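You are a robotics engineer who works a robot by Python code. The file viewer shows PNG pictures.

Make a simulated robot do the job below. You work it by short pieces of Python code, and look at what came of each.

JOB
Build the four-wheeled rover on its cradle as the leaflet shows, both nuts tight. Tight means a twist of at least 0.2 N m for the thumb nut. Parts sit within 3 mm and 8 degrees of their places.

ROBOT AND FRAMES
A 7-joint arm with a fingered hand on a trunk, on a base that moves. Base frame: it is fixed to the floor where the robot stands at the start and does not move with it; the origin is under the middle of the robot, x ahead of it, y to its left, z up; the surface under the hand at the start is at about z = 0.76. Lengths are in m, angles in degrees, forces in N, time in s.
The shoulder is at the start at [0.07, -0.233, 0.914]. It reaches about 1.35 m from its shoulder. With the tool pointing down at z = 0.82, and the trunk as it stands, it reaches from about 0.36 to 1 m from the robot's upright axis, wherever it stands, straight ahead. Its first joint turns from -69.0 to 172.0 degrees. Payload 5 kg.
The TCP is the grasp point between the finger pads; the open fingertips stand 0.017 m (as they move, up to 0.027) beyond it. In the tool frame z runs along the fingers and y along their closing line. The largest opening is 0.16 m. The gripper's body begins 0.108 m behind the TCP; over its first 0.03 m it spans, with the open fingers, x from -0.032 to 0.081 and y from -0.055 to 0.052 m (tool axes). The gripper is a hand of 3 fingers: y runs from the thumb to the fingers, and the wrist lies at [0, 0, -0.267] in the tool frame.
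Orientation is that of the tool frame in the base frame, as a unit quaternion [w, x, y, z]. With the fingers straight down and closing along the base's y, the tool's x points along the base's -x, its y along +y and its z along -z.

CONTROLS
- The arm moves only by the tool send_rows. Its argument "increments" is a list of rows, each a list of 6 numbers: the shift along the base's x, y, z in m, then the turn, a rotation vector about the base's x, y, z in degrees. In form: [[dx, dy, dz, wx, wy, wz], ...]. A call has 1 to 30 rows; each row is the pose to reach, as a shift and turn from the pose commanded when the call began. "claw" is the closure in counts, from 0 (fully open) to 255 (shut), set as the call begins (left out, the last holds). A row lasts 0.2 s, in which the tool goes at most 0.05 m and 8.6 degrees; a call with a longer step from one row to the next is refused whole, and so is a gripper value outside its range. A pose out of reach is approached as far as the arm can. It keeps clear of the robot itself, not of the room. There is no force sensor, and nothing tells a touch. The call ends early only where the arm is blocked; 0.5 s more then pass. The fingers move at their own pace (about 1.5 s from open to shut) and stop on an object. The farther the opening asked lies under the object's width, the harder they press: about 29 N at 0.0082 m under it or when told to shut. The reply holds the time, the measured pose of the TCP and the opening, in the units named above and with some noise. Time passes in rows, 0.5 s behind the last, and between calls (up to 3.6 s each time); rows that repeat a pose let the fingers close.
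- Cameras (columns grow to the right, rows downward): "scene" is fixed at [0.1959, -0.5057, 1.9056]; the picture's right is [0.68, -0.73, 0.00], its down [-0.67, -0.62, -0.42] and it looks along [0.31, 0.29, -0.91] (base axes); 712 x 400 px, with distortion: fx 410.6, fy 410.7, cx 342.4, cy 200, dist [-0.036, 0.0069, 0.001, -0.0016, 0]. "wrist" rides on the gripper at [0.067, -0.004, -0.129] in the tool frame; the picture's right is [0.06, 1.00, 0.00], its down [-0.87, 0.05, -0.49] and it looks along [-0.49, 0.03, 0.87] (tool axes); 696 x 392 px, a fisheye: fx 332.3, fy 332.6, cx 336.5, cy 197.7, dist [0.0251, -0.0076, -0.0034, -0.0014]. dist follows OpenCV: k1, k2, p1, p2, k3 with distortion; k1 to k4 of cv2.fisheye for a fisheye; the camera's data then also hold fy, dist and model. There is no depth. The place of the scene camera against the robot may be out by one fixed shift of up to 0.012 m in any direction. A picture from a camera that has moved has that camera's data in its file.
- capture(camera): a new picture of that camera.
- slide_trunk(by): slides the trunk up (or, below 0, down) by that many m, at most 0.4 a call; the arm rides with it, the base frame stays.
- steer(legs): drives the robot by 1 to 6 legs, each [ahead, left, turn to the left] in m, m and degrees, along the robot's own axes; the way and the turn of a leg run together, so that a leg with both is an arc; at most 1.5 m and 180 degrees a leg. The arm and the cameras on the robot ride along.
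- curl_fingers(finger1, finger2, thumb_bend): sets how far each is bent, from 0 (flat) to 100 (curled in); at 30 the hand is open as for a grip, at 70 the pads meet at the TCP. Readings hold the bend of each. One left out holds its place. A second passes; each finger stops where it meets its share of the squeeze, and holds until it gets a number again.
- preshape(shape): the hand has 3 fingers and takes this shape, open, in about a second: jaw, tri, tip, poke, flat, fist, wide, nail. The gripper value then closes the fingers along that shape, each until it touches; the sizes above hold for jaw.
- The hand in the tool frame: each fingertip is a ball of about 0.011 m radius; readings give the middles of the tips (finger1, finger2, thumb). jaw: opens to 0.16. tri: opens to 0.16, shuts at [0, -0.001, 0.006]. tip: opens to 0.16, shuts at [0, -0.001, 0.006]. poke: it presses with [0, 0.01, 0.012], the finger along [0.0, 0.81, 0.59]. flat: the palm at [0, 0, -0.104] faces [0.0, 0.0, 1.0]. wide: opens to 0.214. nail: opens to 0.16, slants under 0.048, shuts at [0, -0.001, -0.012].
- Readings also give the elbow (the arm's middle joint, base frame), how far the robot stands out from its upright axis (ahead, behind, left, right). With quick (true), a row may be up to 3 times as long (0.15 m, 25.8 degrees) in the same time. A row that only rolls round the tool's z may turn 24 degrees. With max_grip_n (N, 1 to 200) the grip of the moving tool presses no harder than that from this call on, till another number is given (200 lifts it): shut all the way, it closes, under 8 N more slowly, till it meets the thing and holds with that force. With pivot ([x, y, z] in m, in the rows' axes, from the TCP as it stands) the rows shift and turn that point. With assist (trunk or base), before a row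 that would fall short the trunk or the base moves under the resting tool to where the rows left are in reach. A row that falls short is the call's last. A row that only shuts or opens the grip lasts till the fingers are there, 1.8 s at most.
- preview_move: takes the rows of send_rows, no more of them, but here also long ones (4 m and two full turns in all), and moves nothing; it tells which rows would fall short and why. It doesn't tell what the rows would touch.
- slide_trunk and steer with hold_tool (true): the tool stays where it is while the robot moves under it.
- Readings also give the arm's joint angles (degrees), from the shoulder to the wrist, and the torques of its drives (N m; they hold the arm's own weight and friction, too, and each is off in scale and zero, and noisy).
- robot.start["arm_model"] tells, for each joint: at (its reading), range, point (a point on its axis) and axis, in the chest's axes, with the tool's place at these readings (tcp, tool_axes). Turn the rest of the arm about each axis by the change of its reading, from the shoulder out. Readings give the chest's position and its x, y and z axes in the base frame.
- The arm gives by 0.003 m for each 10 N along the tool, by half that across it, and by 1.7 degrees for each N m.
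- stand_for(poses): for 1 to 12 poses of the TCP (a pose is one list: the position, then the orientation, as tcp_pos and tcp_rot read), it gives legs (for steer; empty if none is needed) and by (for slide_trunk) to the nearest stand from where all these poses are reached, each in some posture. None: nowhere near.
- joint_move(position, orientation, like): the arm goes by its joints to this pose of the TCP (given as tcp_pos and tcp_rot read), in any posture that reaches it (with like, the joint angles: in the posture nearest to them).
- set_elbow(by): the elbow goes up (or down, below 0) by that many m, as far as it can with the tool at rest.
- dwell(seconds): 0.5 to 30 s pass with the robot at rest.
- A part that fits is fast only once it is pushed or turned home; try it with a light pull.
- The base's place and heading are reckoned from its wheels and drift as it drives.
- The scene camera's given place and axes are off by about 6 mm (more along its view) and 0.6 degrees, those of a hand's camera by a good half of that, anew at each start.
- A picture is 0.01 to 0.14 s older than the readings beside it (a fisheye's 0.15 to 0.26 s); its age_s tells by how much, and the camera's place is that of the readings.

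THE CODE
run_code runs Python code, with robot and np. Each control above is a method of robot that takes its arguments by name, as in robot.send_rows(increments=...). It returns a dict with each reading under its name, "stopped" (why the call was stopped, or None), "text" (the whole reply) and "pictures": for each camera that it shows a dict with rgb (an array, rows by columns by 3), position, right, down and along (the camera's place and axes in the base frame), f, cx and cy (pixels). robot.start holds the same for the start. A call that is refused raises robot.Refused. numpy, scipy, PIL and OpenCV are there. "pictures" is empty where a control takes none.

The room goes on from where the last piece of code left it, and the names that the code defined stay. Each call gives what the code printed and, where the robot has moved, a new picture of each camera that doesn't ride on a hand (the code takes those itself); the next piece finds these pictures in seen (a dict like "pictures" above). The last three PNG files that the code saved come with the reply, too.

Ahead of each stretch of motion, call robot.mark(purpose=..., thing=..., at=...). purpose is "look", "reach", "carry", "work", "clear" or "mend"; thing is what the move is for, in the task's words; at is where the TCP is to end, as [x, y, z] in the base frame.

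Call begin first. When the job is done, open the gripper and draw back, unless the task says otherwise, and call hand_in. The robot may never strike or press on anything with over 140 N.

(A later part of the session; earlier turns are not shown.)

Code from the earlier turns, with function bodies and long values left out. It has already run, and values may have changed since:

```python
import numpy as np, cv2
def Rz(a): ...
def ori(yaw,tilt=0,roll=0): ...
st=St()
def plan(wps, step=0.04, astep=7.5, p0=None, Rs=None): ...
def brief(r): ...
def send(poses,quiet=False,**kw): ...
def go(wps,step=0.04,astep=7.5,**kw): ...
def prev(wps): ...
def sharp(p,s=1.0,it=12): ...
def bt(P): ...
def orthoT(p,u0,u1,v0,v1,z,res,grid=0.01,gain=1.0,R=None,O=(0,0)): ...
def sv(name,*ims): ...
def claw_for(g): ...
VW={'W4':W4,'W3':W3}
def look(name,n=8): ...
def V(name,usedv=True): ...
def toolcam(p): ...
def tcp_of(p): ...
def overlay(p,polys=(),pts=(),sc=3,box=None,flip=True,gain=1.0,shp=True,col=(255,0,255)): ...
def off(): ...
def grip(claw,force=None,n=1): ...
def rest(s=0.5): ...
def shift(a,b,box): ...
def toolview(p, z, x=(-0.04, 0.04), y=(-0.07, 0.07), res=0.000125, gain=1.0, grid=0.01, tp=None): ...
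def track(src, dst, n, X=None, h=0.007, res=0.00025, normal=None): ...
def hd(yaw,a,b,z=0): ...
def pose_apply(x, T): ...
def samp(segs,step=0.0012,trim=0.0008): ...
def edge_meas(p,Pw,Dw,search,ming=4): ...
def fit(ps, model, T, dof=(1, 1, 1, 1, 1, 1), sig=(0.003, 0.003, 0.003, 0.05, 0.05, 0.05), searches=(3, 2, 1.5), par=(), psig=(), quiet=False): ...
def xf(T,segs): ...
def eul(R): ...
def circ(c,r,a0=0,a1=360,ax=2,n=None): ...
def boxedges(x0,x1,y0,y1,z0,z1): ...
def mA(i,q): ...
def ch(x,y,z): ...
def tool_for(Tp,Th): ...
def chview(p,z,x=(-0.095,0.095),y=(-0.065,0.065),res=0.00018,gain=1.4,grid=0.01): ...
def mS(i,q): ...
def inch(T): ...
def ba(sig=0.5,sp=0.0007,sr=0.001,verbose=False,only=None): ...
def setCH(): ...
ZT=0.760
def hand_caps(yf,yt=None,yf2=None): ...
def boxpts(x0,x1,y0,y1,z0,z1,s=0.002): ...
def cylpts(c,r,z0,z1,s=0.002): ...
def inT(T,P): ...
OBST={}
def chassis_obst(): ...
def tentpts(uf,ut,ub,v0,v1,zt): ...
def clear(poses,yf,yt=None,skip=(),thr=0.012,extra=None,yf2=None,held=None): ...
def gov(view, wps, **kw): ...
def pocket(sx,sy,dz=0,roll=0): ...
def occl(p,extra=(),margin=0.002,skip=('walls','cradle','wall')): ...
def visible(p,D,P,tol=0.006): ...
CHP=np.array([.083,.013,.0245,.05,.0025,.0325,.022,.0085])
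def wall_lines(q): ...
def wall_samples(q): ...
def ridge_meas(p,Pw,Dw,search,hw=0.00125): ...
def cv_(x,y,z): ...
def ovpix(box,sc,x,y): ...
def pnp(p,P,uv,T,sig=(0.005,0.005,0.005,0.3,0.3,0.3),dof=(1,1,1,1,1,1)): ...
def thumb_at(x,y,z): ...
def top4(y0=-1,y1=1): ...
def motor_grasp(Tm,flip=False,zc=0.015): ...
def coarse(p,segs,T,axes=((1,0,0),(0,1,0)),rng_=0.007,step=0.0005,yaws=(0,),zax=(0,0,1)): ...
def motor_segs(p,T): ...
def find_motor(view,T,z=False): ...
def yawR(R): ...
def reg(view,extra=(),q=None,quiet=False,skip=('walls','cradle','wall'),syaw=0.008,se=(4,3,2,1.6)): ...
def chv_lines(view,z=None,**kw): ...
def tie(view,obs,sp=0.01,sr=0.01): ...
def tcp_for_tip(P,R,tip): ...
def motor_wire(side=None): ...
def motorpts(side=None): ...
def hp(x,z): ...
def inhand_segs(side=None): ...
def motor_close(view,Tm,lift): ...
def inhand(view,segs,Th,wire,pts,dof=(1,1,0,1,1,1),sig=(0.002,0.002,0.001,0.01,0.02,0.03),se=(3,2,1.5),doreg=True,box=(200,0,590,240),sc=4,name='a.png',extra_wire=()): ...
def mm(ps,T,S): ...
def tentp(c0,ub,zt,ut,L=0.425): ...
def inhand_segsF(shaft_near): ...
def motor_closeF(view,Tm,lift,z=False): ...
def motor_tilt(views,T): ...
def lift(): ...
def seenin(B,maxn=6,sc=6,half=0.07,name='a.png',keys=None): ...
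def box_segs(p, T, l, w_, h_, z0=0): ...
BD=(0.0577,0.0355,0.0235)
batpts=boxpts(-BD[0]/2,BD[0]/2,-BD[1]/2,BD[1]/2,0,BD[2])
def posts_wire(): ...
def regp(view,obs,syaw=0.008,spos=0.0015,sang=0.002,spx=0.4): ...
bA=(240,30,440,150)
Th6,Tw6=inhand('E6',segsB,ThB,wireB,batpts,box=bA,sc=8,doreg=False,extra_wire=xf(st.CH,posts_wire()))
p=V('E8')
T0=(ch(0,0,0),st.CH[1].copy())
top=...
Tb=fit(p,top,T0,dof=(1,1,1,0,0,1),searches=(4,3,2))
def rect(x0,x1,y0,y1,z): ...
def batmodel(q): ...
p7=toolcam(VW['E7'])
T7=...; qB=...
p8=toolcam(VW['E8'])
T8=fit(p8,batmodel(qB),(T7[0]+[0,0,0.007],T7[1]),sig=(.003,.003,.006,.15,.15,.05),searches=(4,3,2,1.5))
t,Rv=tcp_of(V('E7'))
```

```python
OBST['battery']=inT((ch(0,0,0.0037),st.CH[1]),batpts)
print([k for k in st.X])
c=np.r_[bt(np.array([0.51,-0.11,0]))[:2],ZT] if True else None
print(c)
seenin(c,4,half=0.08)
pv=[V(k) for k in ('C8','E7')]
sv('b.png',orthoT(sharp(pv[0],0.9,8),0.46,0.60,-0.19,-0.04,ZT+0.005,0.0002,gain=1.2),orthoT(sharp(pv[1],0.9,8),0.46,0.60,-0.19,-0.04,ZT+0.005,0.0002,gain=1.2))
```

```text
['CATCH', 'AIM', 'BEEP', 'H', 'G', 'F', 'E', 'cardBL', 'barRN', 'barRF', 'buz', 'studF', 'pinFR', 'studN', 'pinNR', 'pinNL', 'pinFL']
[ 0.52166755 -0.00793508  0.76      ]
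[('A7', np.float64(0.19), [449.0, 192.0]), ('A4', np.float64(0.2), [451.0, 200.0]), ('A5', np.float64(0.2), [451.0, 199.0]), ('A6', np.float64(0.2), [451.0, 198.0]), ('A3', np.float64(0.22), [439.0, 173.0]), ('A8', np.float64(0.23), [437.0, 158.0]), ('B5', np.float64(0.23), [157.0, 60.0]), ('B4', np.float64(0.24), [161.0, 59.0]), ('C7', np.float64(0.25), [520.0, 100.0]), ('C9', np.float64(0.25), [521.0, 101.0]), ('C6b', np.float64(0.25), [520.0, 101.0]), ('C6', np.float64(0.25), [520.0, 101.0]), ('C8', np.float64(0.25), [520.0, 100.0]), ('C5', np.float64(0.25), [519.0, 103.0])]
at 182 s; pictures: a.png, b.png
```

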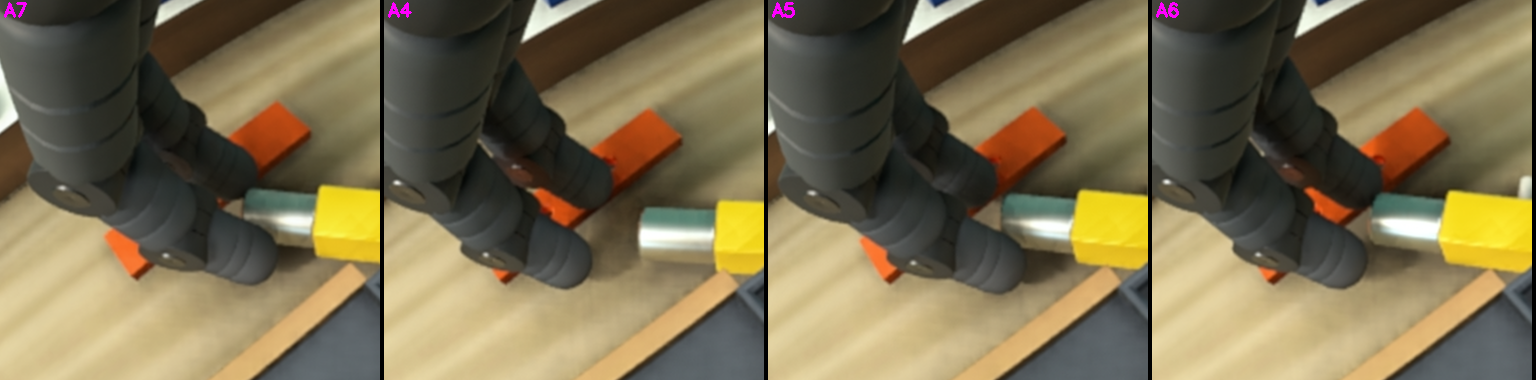

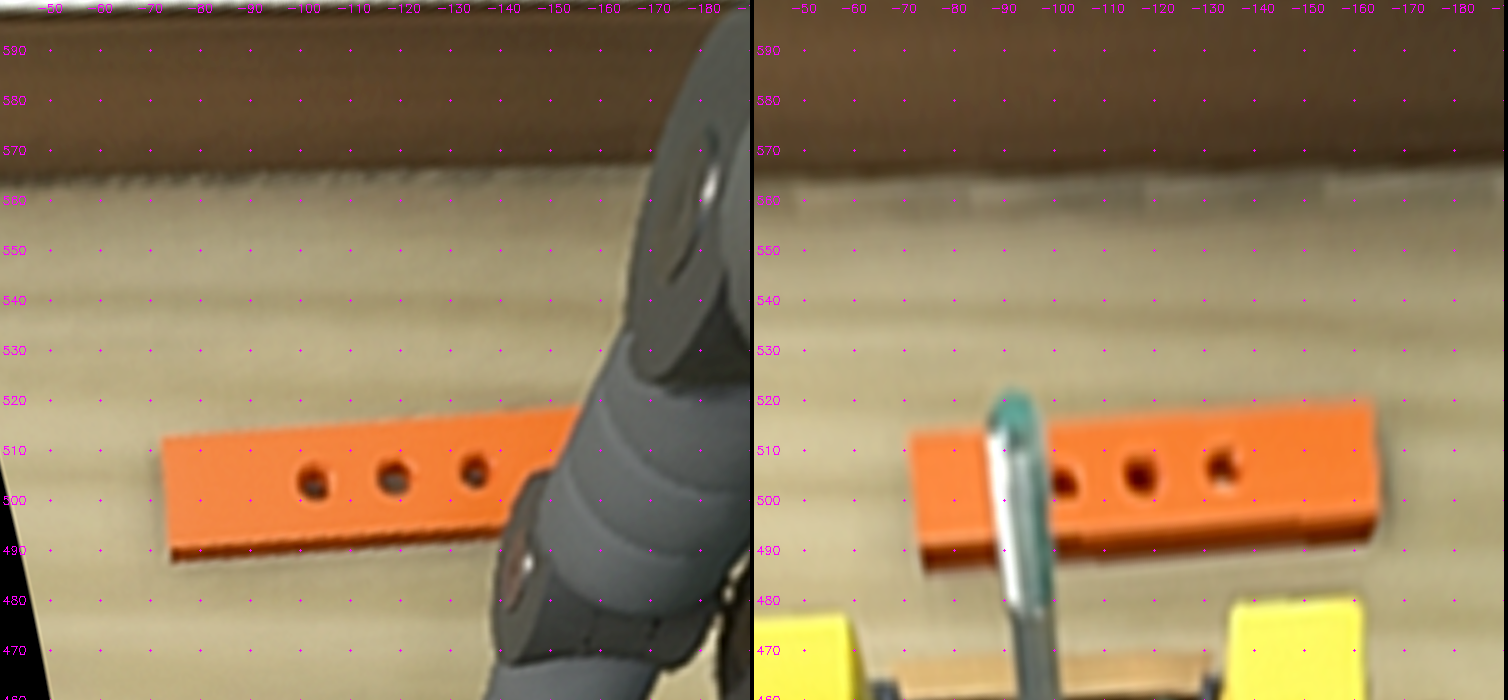

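```python
BARD=(0.022,0.093,0.005)
T1=(np.r_[bt(np.array([0.5045,-0.118,0]))[:2],ZT],Rz(15.96))
Rbar=ori(15.96-90)
wps=[(st.p+[0,0,0.025],None,0.013),(st.p+[0,0,0.065],ori(5),0.03),(np.r_[T1[0][:2],0.915],Rbar,0.04)]
P_=plan(wps,0.04,8.4); print(len(P_)); clear(P_,0.031,thr=0.03); prev(wps+[(np.r_[T1[0][:2],0.77],Rbar)])
clear([(np.r_[T1[0][:2],0.915],Rbar)],0.091,thr=0.05)
clear([(np.r_[T1[0][:2],0.777],Rbar)],0.026,thr=0.05); clear([(np.r_[T1[0][:2],0.777],ori(106))],0.026,thr=0.05)
```

```text
14
  clear: {'studs': (23.8, 'f2tip', 5), 'pins': (29.8, 'f1tip', 0), 'walls': (24.9, 'f2tip', 0), 'motNR': (16.6, 'thtip', 0), 'motFL': (12.0, 'f2tip', 0), 'motNL': (13.2, 'f1tip', 0), 'motFR': (18.1, 'thtip', 0), 'battery': (10.3, 'f2tip', 0)} of 14
every row is in reach
fingertips at the last pose, as now bent (base frame): [[0.544, 0.005, 0.764], [0.552, -0.024, 0.764], [0.489, -0.026, 0.765]]
  clear: {'studs': (36.9, 'thtip', 0)} of 1
  clear: {'studs': (36.0, 'thprox', 0), 'pins': (33.2, 'thprox', 0), 'walls': (15.4, 'thprox', 0), 'cradle': (14.2, 'thprox', 0), 'testboard': (10.1, 'f2mid', 0), 'motFL': (38.0, 'thprox', 0), 'motFR': (12.2, 'thprox', 0), 'table': (0.5, 'f1tip', 0)} of 1
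  clear: {'studs': (35.4, 'f2prox', 0), 'pins': (37.2, 'f2prox', 0), 'walls': (15.9, 'f1prox', 0), 'cradle': (11.3, 'f2mid', 0), 'testboard': (14.7, 'thmid', 0), 'motFL': (28.4, 'f2prox', 0), 'motFR': (15.0, 'f1prox', 0), 'table': (0.5, 'f1tip', 0)} of 1
at 182 s; pictures: scene
```

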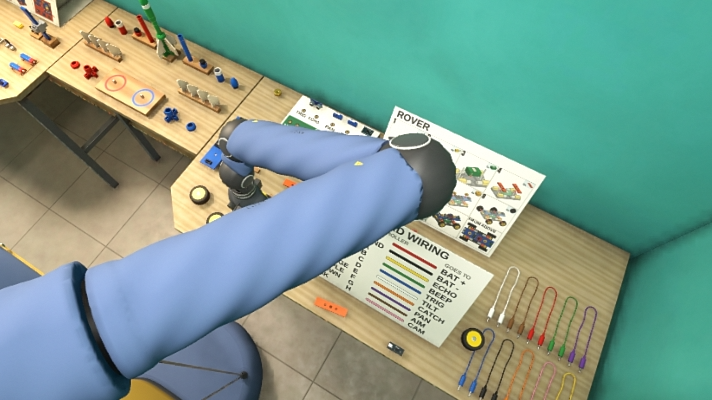

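```python
c=np.array([0.32,-0.35,ZT])
seenin(c,4,half=0.10)
S=VW['S6']
sv('b.png',orthoT(S,0.15,0.60,-0.68,0.0,ZT+0.005,0.0005,grid=0.05))
```

```text
[('B2', np.float64(0.33), [246.0, 372.0]), ('B1', np.float64(0.35), [251.0, 348.0]), ('B3', np.float64(0.36), [255.0, 341.0]), ('A2c', np.float64(0.38), [139.0, 363.0]), ('A2d', np.float64(0.39), [140.0, 363.0]), ('A2', np.float64(0.39), [139.0, 363.0]), ('A2b', np.float64(0.39), [140.0, 363.0]), ('A12', np.float64(0.39), [281.0, 360.0]), ('A9', np.float64(0.4), [263.0, 345.0]), ('A11', np.float64(0.41), [286.0, 346.0]), ('C7', np.float64(0.41), [206.0, 363.0]), ('C9', np.float64(0.41), [207.0, 362.0]), ('A1', np.float64(0.41), [159.0, 326.0]), ('C6b', np.float64(0.41), [207.0, 362.0])]
at 182 s; pictures: a.png, b.png
```

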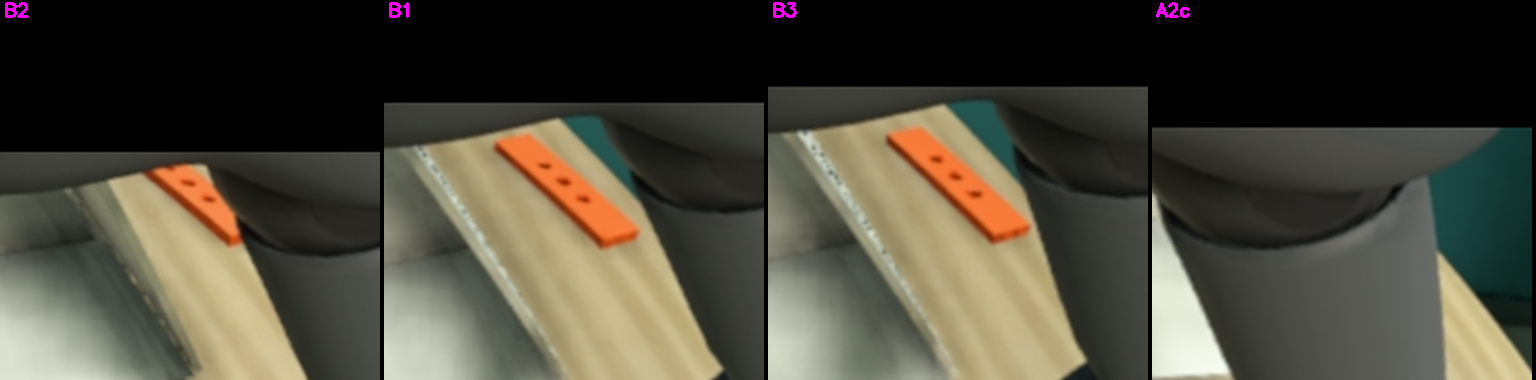

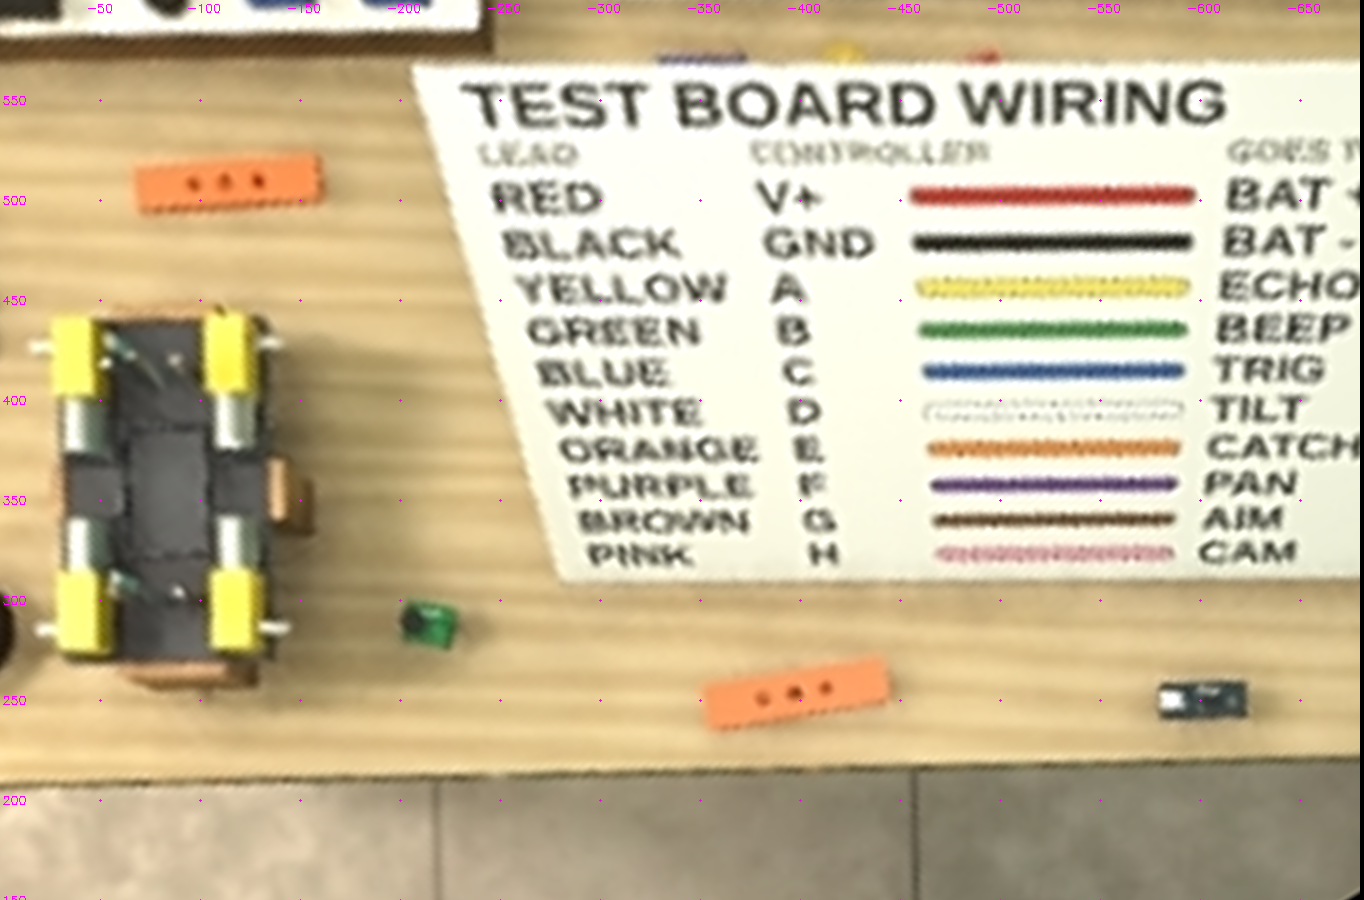

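```python
c=T1[0][:2]
wps=[(st.p+[0,0,0.025],None,0.013),(st.p+[0,0,0.062],ori(3),0.03),(np.r_[c-[0.02,0.0],0.905],ori(-66),0.04),(np.r_[c,0.87],Rbar,0.03),(np.r_[c,0.82],None,0.025),(np.r_[c,0.797],None,0.012)]
P_=plan(wps,0.04,8.4); print(len(P_)); clear(P_,0.03,thr=0.03)
robot.mark(purpose="reach",thing="orange bar (far)",at=[c[0],c[1],0.777])
send(P_[:2],quiet=True) if False else None
go(wps,astep=8.4)
rest(); look('F1'); p=V('F1')
def bar_segs(p,T,holes=True,q=(0.0036,0.0031)):
    S_=box_segs(p,T,*BARD)
    if holes: S_+=[circ((0,0,BARD[2]),q[0]),circ((0,0.016,BARD[2]),q[1]),circ((0,-0.016,BARD[2]),q[1])]
    return S_
sv('a.png',overlay(p,xf(T1,bar_segs(p,T1)),sc=2.3))
```

```text
19
  clear: {'studs': (19.5, 'f2tip', 5), 'pins': (29.5, 'f1tip', 0), 'walls': (24.9, 'f2tip', 0), 'cradle': (21.6, 'thmid', 18), 'testboard': (14.5, 'f2mid', 18), 'motNR': (16.7, 'thtip', 0), 'motFL': (12.2, 'f2tip', 0), 'motNL': (13.4, 'f1tip', 0), 'motFR': (18.2, 'thtip', 0), 'battery': (9.8, 'f2tip', 0), 'table': (20.5, 'f1tip', 18)} of 19
t 186.0 tcp [0.5197, -0.0177, 0.796] err mm [ 1.9 -0.8 -1. ] deg [ 0.   0.  -0.2] gap 0.0422 stopped None
at 187 s; pictures: scene, a.png
```

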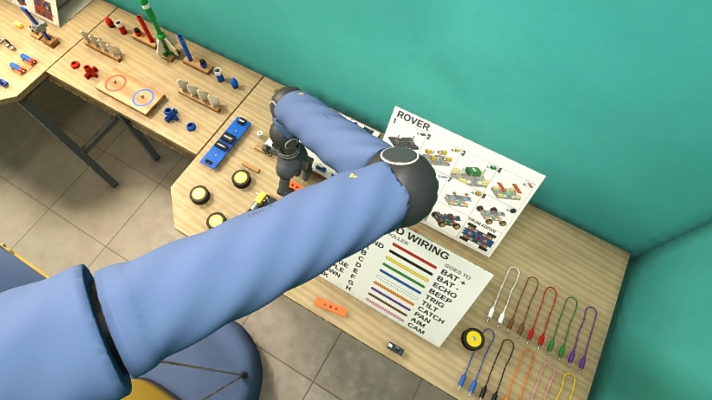

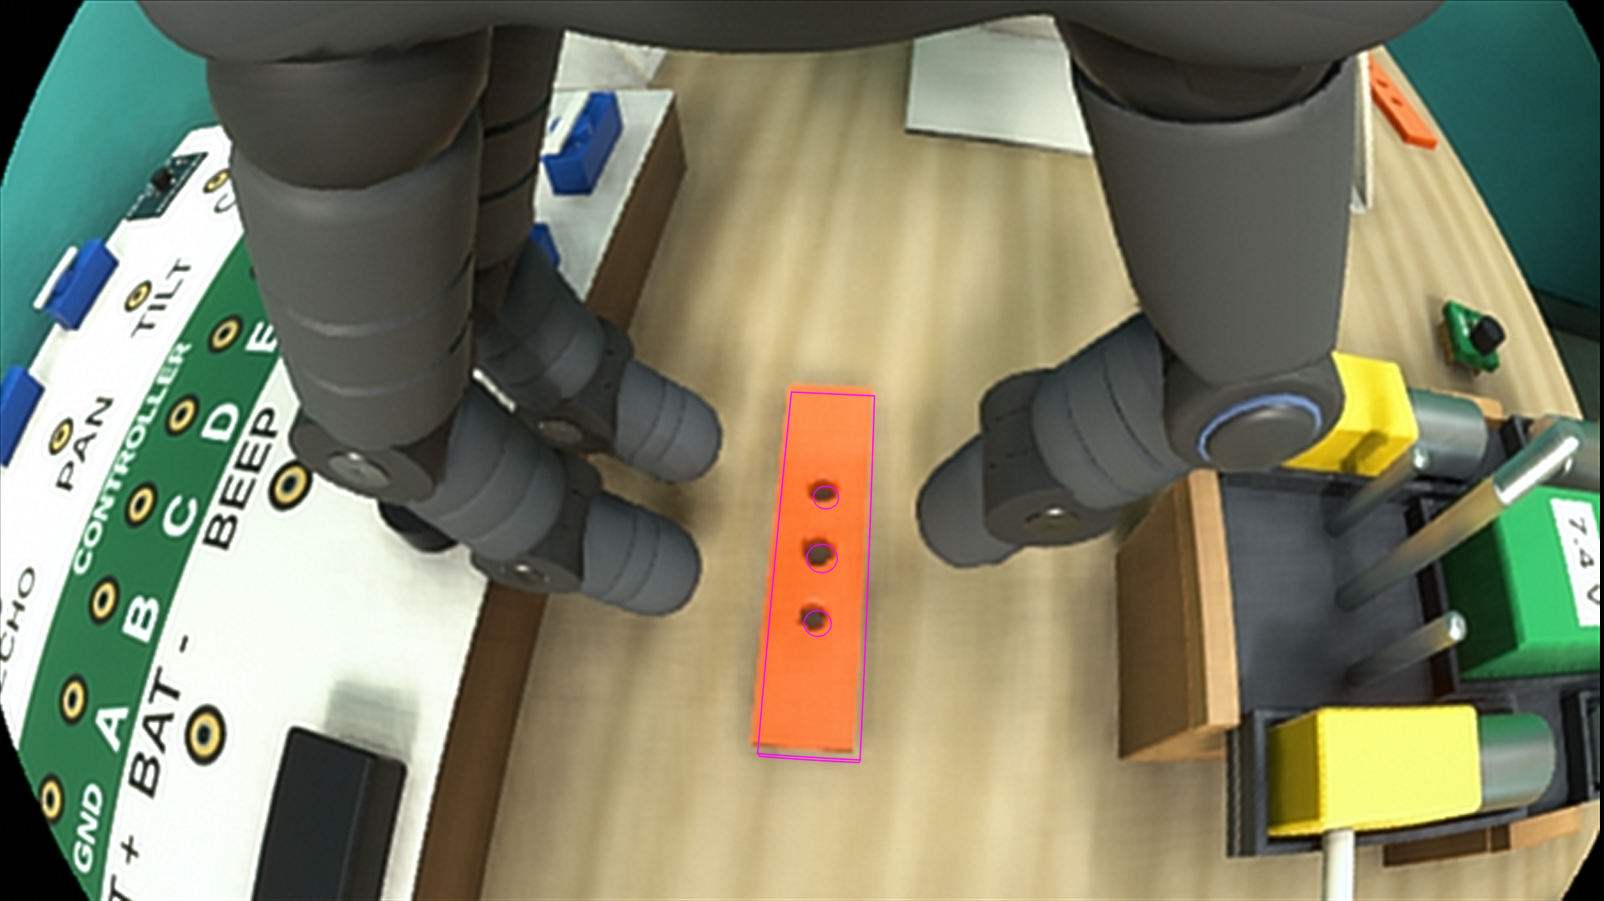

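```python
def barm(p,T):
    def m(i,q):
        return box_segs(p,T,q[0],q[1],0.005)+[circ((0,0,0.005),q[2],n=20),circ((0,q[4],0.005),q[3],n=18),circ((0,-q[4],0.005),q[3],n=18)]
    return m
Tc=coarse(p,bar_segs(p,T1),T1,rng_=0.005,yaws=(-1,0,1))
T1f,q=fit(p,barm(p,Tc),Tc,dof=(1,1,0,0,0,1),par=(.022,.093,.0036,.0031,.016),psig=(.002,.003,.001,.001,.001)); print(T1f[0],eul(T1f[1]))
sv('a.png',overlay(p,xf(T1f,barm(p,Tc)(0,q)),sc=6,box=(290,55,400,235),gain=1.0),overlay(p,[],sc=14,box=(315,108,365,190),gain=1.0))
t,Rv=tcp_of(p); print(np.round(Rv.T@(T1f[0]-t)*1000,1))
```

```text
view 0 n 239 / 266 med|e| 0.19 per edge [-0.3, -1.3, -0.1, -0.0, -0.0, 0.8, -1.3, -0.0, 0.0, -0.2]
 sd [0.03 0.05 0.9  0.05 0.13 0.09 0.07 0.09] par [22.44 93.8   3.39  2.9  16.13]
[ 0.51941788 -0.01834757  0.76      ] [ 0.    0.   15.43]
[-0.9 -0.4 36.3]
at 187 s; pictures: a.png
```

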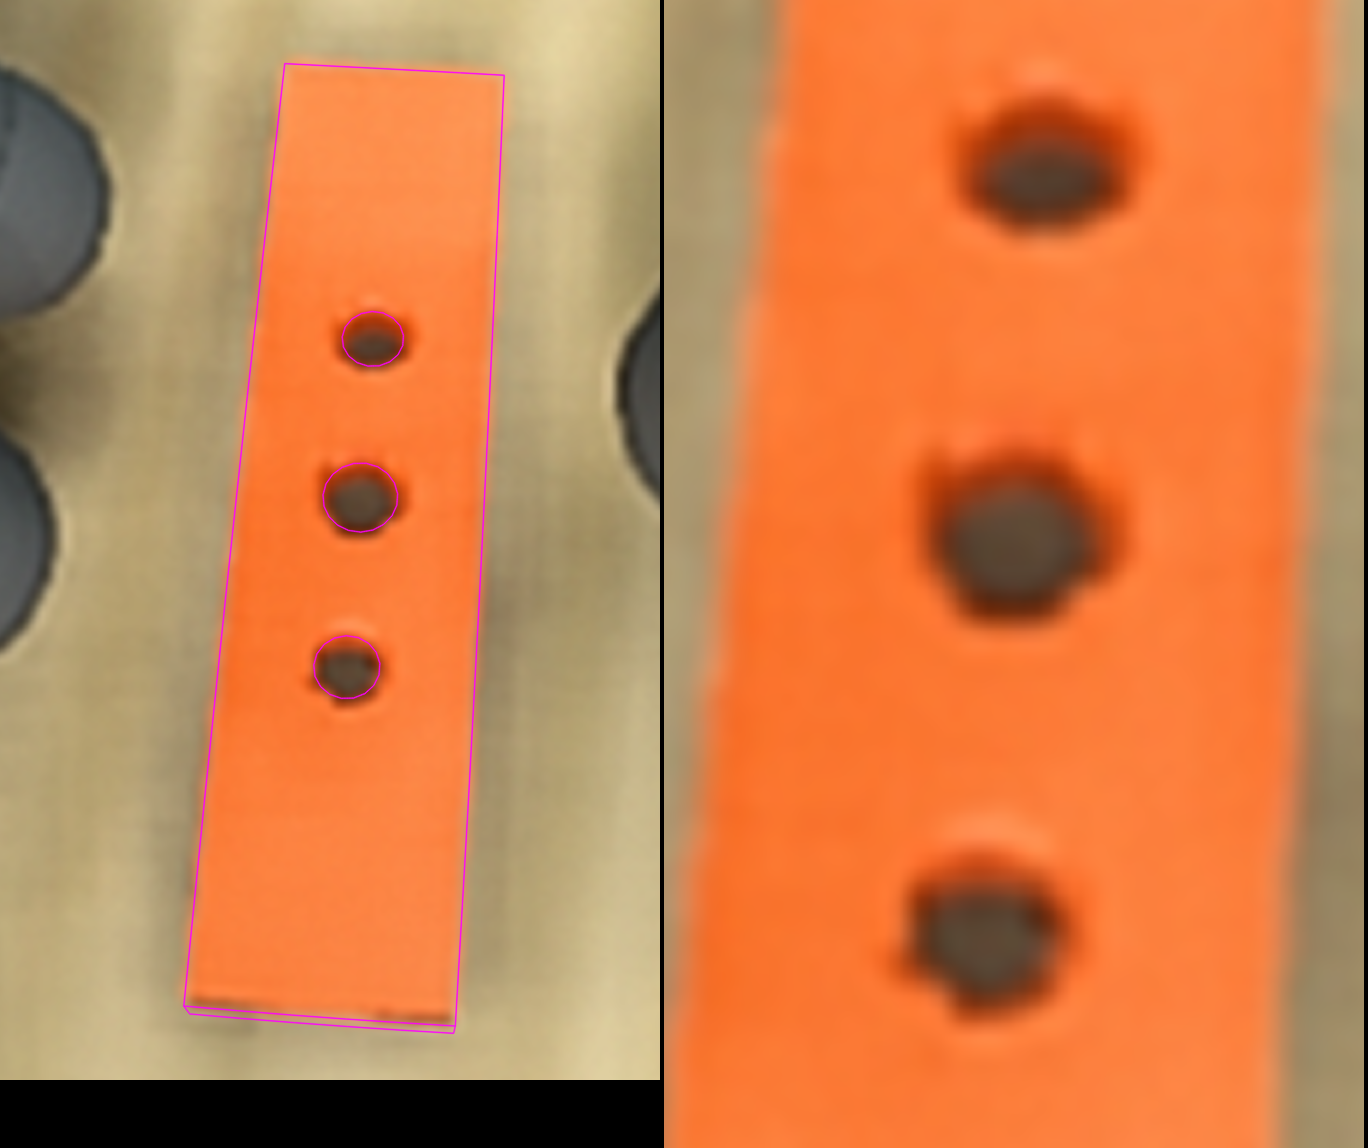

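```python
BARD=(0.0222,0.0935,0.005)
c=T1f[0][:2]; Rbar=ori(eul(T1f[1])[2]-90)
gov('F1',[(np.r_[c,0.783],Rbar,0.007),(np.r_[c,0.7762],None,0.0035)],claw=claw_for(0.034))
print(st.last['fingertips'])
rest(); look('F2'); p=V('F2')
T2=fit(p,bar_segs(p,T1f,q=(.0034,.0029)),T1f,dof=(1,1,1,0,0,1),searches=(4,3,2))
t,Rv=tcp_of(p); print('bar in tool',np.round(Rv.T@(T2[0]-t)*1000,1),eul(Rv.T@T2[1]), brief(st.last))
sv('a.png',overlay(p,xf(T2,bar_segs(p,T2)),sc=4,box=(190,50,500,280),gain=1.3))
```

```text
t 187.8 tcp [0.5178, -0.0178, 0.778] err mm [ 0.  -0.   1.1] deg [ 0.1 -0.1 -0.3] gap 0.0323 stopped None
[[0.0151, 0.0267, 0.0051], [-0.0151, 0.0259, 0.0058], [-0.0003, -0.0271, 0.005]]
 view 0 n 262 / 276 med|e| 0.19 per edge [-0.2, -1.7, -0.1, 0.1, -0.1, 0.5, -1.6, -0.5, 0.1, -0.1]
 sd [0.03 0.06 0.14 0.8 ] par []
t 188.3 tcp [0.5179, -0.0178, 0.7783] err mm [ 0.1 -0.   1.4] deg [ 0.1 -0.1 -0.4] gap 0.0337 stopped None
bar in tool [-0.2  0.  17.4] [ 1.799e+02 -1.000e-01  8.998e+01] None
at 188 s; pictures: scene, a.png
```

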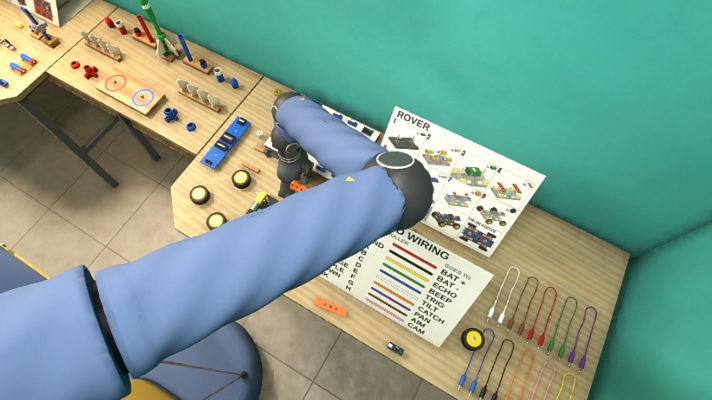

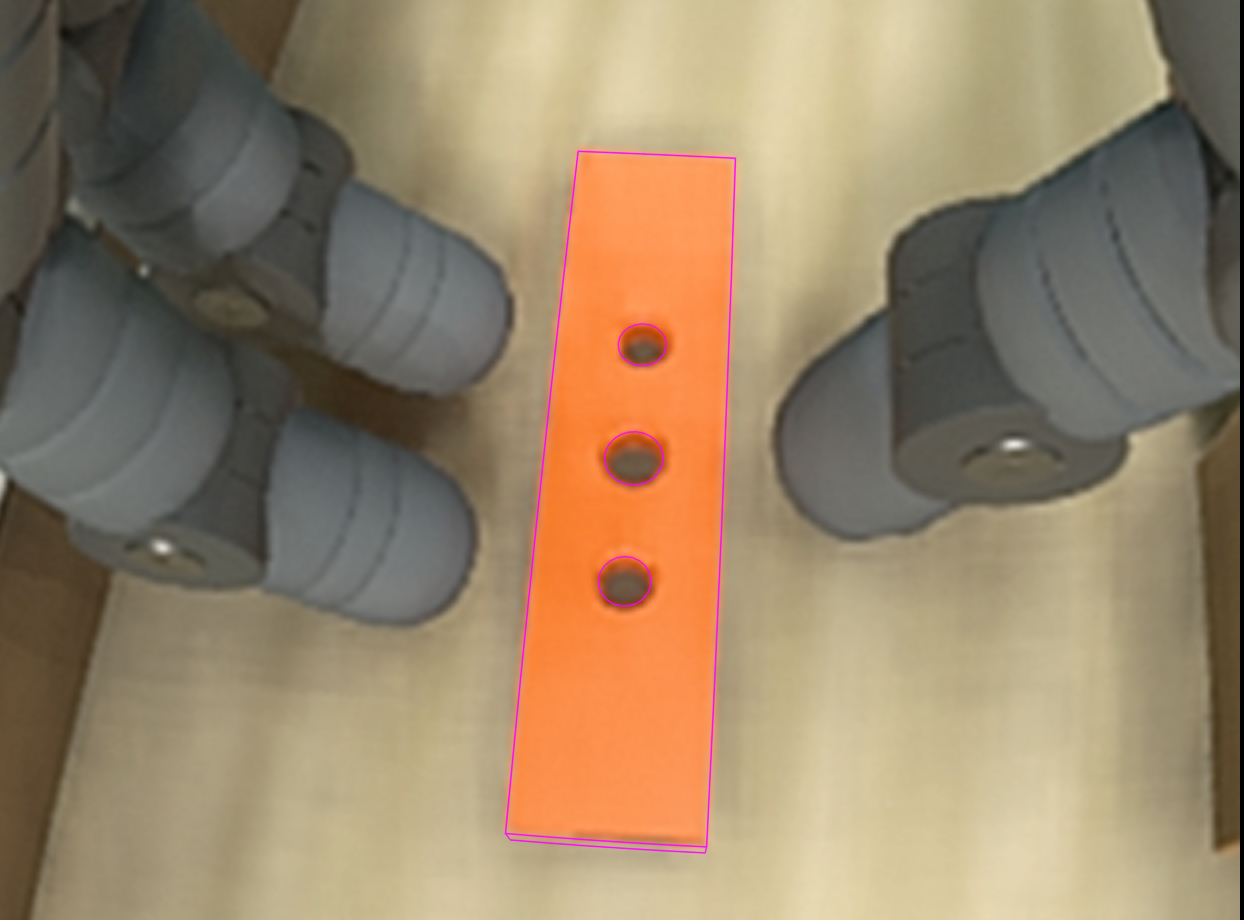

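```python
send([(st.p.copy(),st.R.copy())]*3,claw=claw_for(0.008),max_grip_n=8); print(st.last['fingertips'])
rest(); look('F3'); p=toolcam(VW['F3'])
Th0=(np.array([-0.0002,0,0.0174]),Rv.T@T2[1])
def barhand(view,Th0,name='a.png',quiet=False):
    p=toolcam(VW[view]); sg=box_segs(p,Th0,*BARD)
    sg=rect(-BARD[0]/2,BARD[0]/2,-BARD[1]/2,BARD[1]/2,0.005)+[circ((0,0,0.005),.0034),circ((0,0.0161,0.005),.0029),circ((0,-0.0161,0.005),.0029)]
    T=fit(p,sg,Th0,dof=(1,1,1,1,1,1),sig=(.002,.002,.002,.03,.03,.03),searches=(4,3,2),quiet=quiet); print(' in hand',np.round(T[0]*1000,1),eul(T[1]@Th0[1].T))
    if name: sv(name,overlay(p,xf(T,sg),sc=4,box=(190,50,500,280),gain=1.3))
    return T
Th3=barhand('F3',Th0)
```

```text
t 189.2 tcp [0.518, -0.0178, 0.7779] err mm [ 0.2 -0.   1. ] deg [ 0.1 -0.1 -0.3] gap 0.0153 stopped None
[[0.0149, 0.0163, 0.0062], [-0.0149, 0.0159, 0.0068], [0.0003, -0.0176, 0.0032]]
 view 0 n 205 / 250 med|e| 0.19 per edge [0.0, -0.2, 0.2, -0.1, -0.2, -0.3, -0.3]
 sd [ 0.1   0.07  0.24 14.76  3.99  0.88] par []
 in hand [-0.2 -1.  17.5] [-0.76 -0.51  1.34]
at 190 s; pictures: scene, a.png
```

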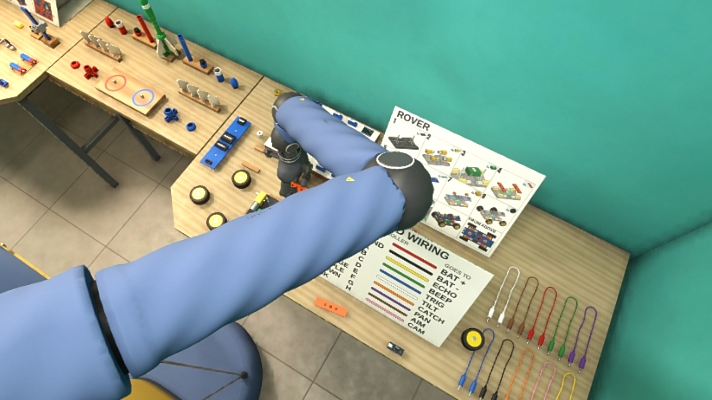

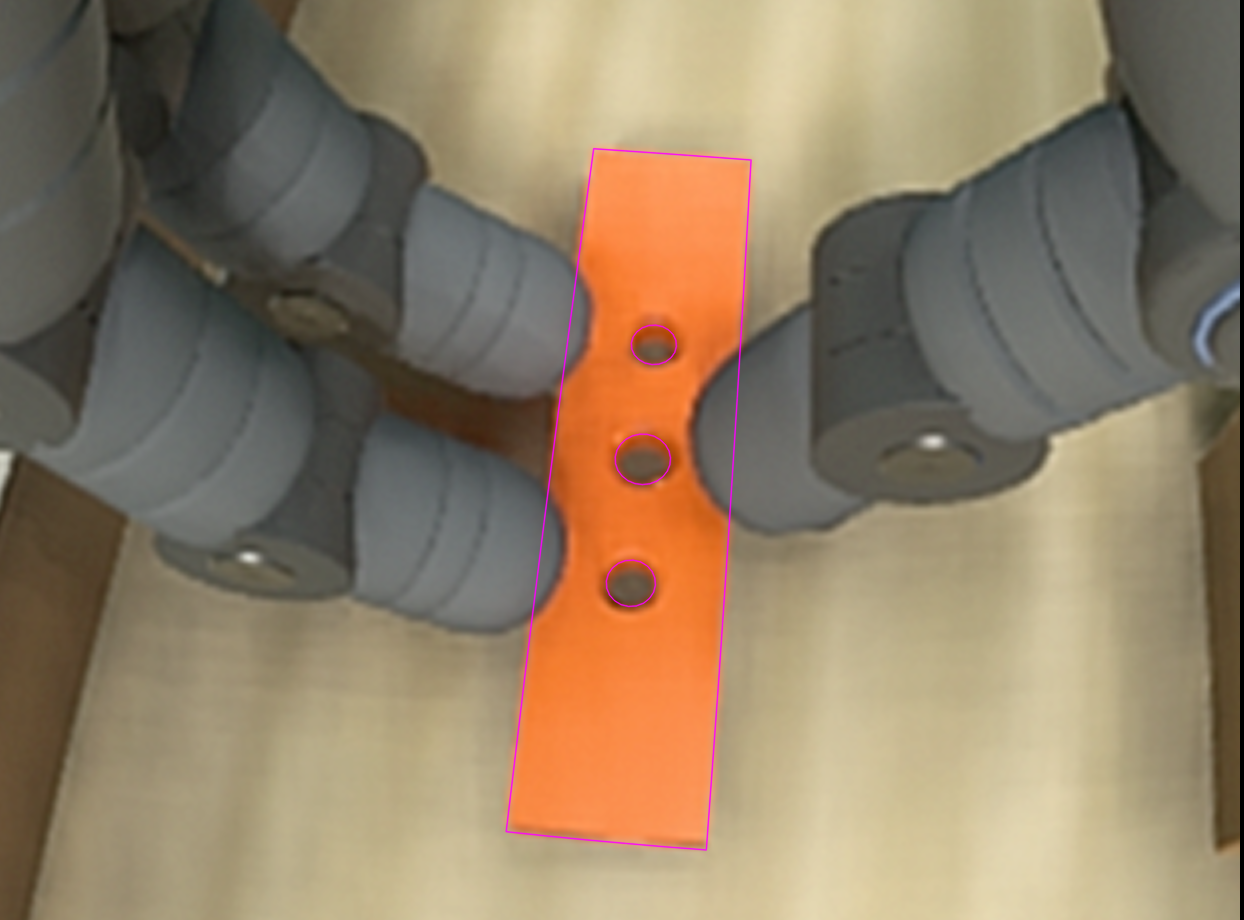

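```python
robot.mark(purpose="carry",thing="orange bar onto the far stud",at=list(ch(0.054,0,0.045)))
go([(st.p+[0,0,0.012],None,0.004)]); print(st.last['fingertips'])
rest(); look('F4'); Th4=barhand('F4',Th3)
```

```text
t 190.8 tcp [0.5171, -0.0175, 0.7881] err mm [-0.7  0.3 -0.8] deg [ 0.1 -0.3 -0.3] gap 0.0103 stopped None
[[0.0151, 0.0138, 0.0062], [-0.0151, 0.0139, 0.005], [0.0004, -0.015, 0.0048]]
 view 0 n 138 / 250 med|e| 0.17 per edge [-3.5, 0.1, -0.0, 0.1, 0.1, 0.7, 0.1]
 sd [ 0.12  0.13  0.35 27.66 10.55  1.37] par []
 in hand [-1.  -1.9 25.3] [ 0.78 -2.09 -0.65]
at 191 s; pictures: scene, a.png
```

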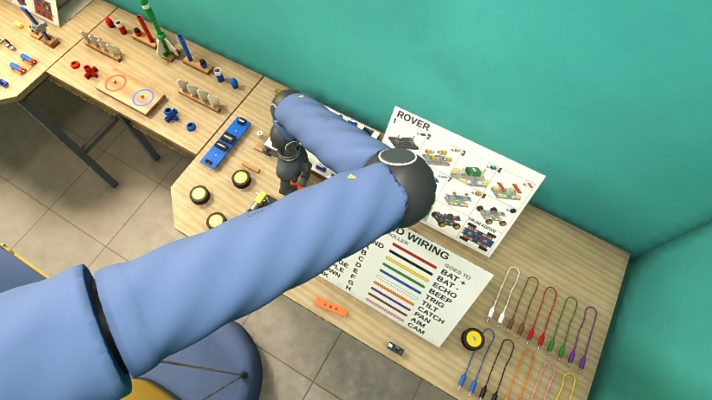

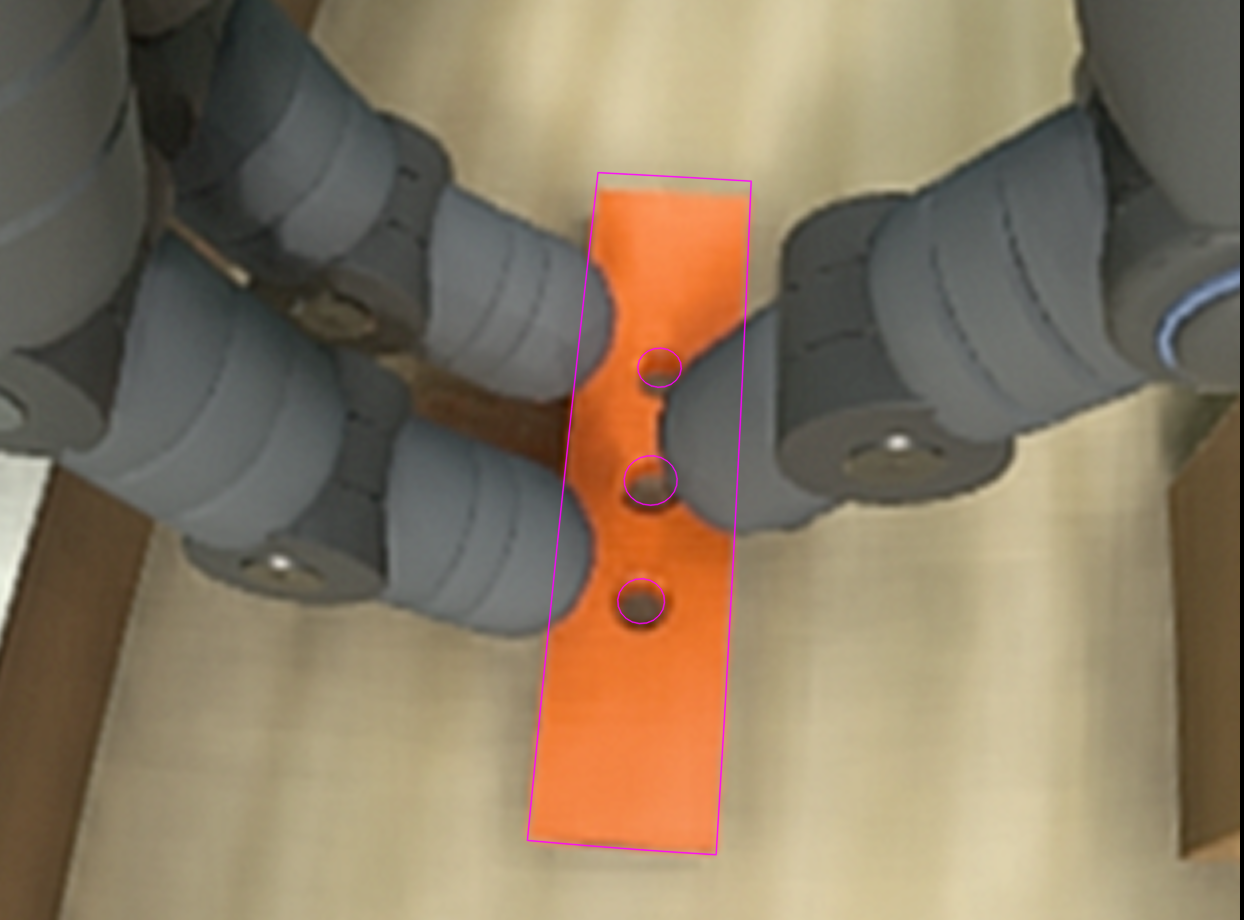

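```python
hand_caps_jaw=hand_caps
def hand_caps_nail(yf,yt=None,yf2=None,zt=-0.012,slant=65):
    yt=yf+0.001 if yt is None else yt; C=[]
    def chain(y,L3,L2,L1):
        tip=np.array([y,zt]);s=np.radians(slant);dip=tip+L3*np.array([np.sin(s),-np.cos(s)]);b=np.array([.038,-.105]);d=np.linalg.norm(dip-b)
        a=np.arccos((L1*L1+d*d-L2*L2)/(2*L1*d))+np.arctan2(*(dip-b));return tip,dip,b+L1*np.array([np.sin(a),np.cos(a)]),b
    for nm,x,y in (('f1',0.015,yf),('f2',-0.015,yf if yf2 is None else yf2)):
        a=[np.r_[x,k] for k in chain(y,.026,.040,.061)];C+=[(nm+'tip',a[0],a[1],.0105),(nm+'mid',a[1],a[2],.0125),(nm+'prox',a[2],a[3],.015)]
    a=[np.r_[0,-k[0],k[1]] for k in chain(yt,.025,.043,.058)];C+=[('thtip',a[0],a[1],.0115),('thmid',a[1],a[2],.014),('thprox',a[2],a[3],.018)]
    return C+hand_caps_jaw(yf)[-4:]
c=T1f[0][:2]
hand_caps=hand_caps_nail
for yw in (-74.6,-45,-30,-20,-10,0):
    print(yw,end=''); clear([(np.r_[c,0.760],ori(yw))],0.027,thr=0.02,skip=('table',))
hand_caps=hand_caps_jaw
clear([(np.r_[c,0.778],ori(y)) for y in np.arange(-75,0,5)],0.02,thr=0.03,skip=('table',))
clear([(np.r_[c,0.81],ori(-12))],0.091,thr=0.04)
p=V('F4'); T4=fit(p,bar_segs(p,T1f,q=(.0034,.0029)),T1f,dof=(1,1,0,0,0,1),searches=(6,4,2)); t,Rv=tcp_of(p); print(T4[0],eul(T4[1]),np.round(Rv.T@(T4[0]-t)*1000,1))
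```

```text
-74.6  clear: {'pins': (19.0, 'thprox', 0), 'walls': (-4.1, 'thprox', 0), 'cradle': (-4.2, 'thmid', 0), 'testboard': (-6.1, 'f2mid', 0), 'motFR': (-3.7, 'thprox', 0)} of 1
-45  clear: {'walls': (6.5, 'thprox', 0), 'testboard': (-3.2, 'f2mid', 0), 'motFR': (9.6, 'thprox', 0)} of 1
-30  clear: {'testboard': (3.9, 'f2mid', 0)} of 1
-20  clear: {'testboard': (10.9, 'f2mid', 0)} of 1
-10  clear: {'testboard': (19.0, 'f2prox', 0)} of 1
0  clear: {} of 1
  clear: {'walls': (19.1, 'thprox', 0), 'cradle': (17.4, 'thprox', 0), 'testboard': (11.6, 'f2mid', 3), 'motFR': (16.1, 'thprox', 1)} of 15
  clear: {'testboard': (10.3, 'f2tip', 0), 'table': (33.5, 'f1tip', 0)} of 1
 view 0 n 93 / 276 med|e| 0.49 per edge [-0.2, -0.0, 1.3, -0.5, -0.1, None, None, 0.3, 0.1, -0.3]
 sd [0.07 0.06 2.62] par []
[ 0.52109676 -0.01838115  0.76      ] [ 0.    0.   15.56] [-1.7  3.6 28.7]
at 191 s; pictures: none, as the robot has not moved
```

```python
robot.mark(purpose="mend",thing="orange bar: swivel it so the nail grip fits",at=[0.517,-0.018,0.778])
pz=st.p+st.R@np.array([0,-0.001,0]); low=pz-[0,0,0.0107]
go([(pz,None),(pz-[0,0,0.003],None),(low,None,0.004)],claw=claw_for(0.032))
R1=ori(-8)
send([(low,st.R.copy())]+plan([(low,R1)],astep=7.5),claw=claw_for(0.0195))
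print(st.last['fingertips'])
rest(); look('F5'); p=V('F5')
t,Rv=tcp_of(p); T0=(np.r_[t[:2],ZT],Rz(yawR(Rv)+90-5))
Tc=coarse(p,bar_segs(p,T0),T0,rng_=0.005,yaws=range(-8,9,2))
T5=fit(p,bar_segs(p,Tc,q=(.0034,.0029)),Tc,dof=(1,1,0,0,0,1)); print(T5[0],eul(T5[1]),np.round(Rv.T@(T5[0]-t)*1000,1))
sv('a.png',overlay(p,xf(T5,bar_segs(p,T5)),sc=2.3))
```

```text
t 192.3 tcp [0.5163, -0.0179, 0.7793] err mm [-0.5  0.2  1.1] deg [ 0.1 -0.3 -0.4] gap 0.0314 stopped None
t 194.8 tcp [0.5161, -0.0185, 0.7783] err mm [-0.7 -0.4  0.1] deg [ 0.2  0.1 -0. ] gap 0.0165 stopped None
[[0.0149, 0.0183, 0.006], [-0.0153, 0.0172, 0.0062], [0.0, -0.0182, 0.0043]]
 view 0 n 276 / 357 med|e| 0.29 per edge [0.1, 0.1, -0.4, -0.1, 0.3, -0.2, 0.3, -0.9, -0.4, 0.6, 0.2, -0.2]
 sd [0.04 0.03 0.77] par []
[ 0.51823755 -0.0215041   0.76      ] [ 0.    0.   71.62] [-2.2 -2.1 19.2]
at 195 s; pictures: scene, a.png
```

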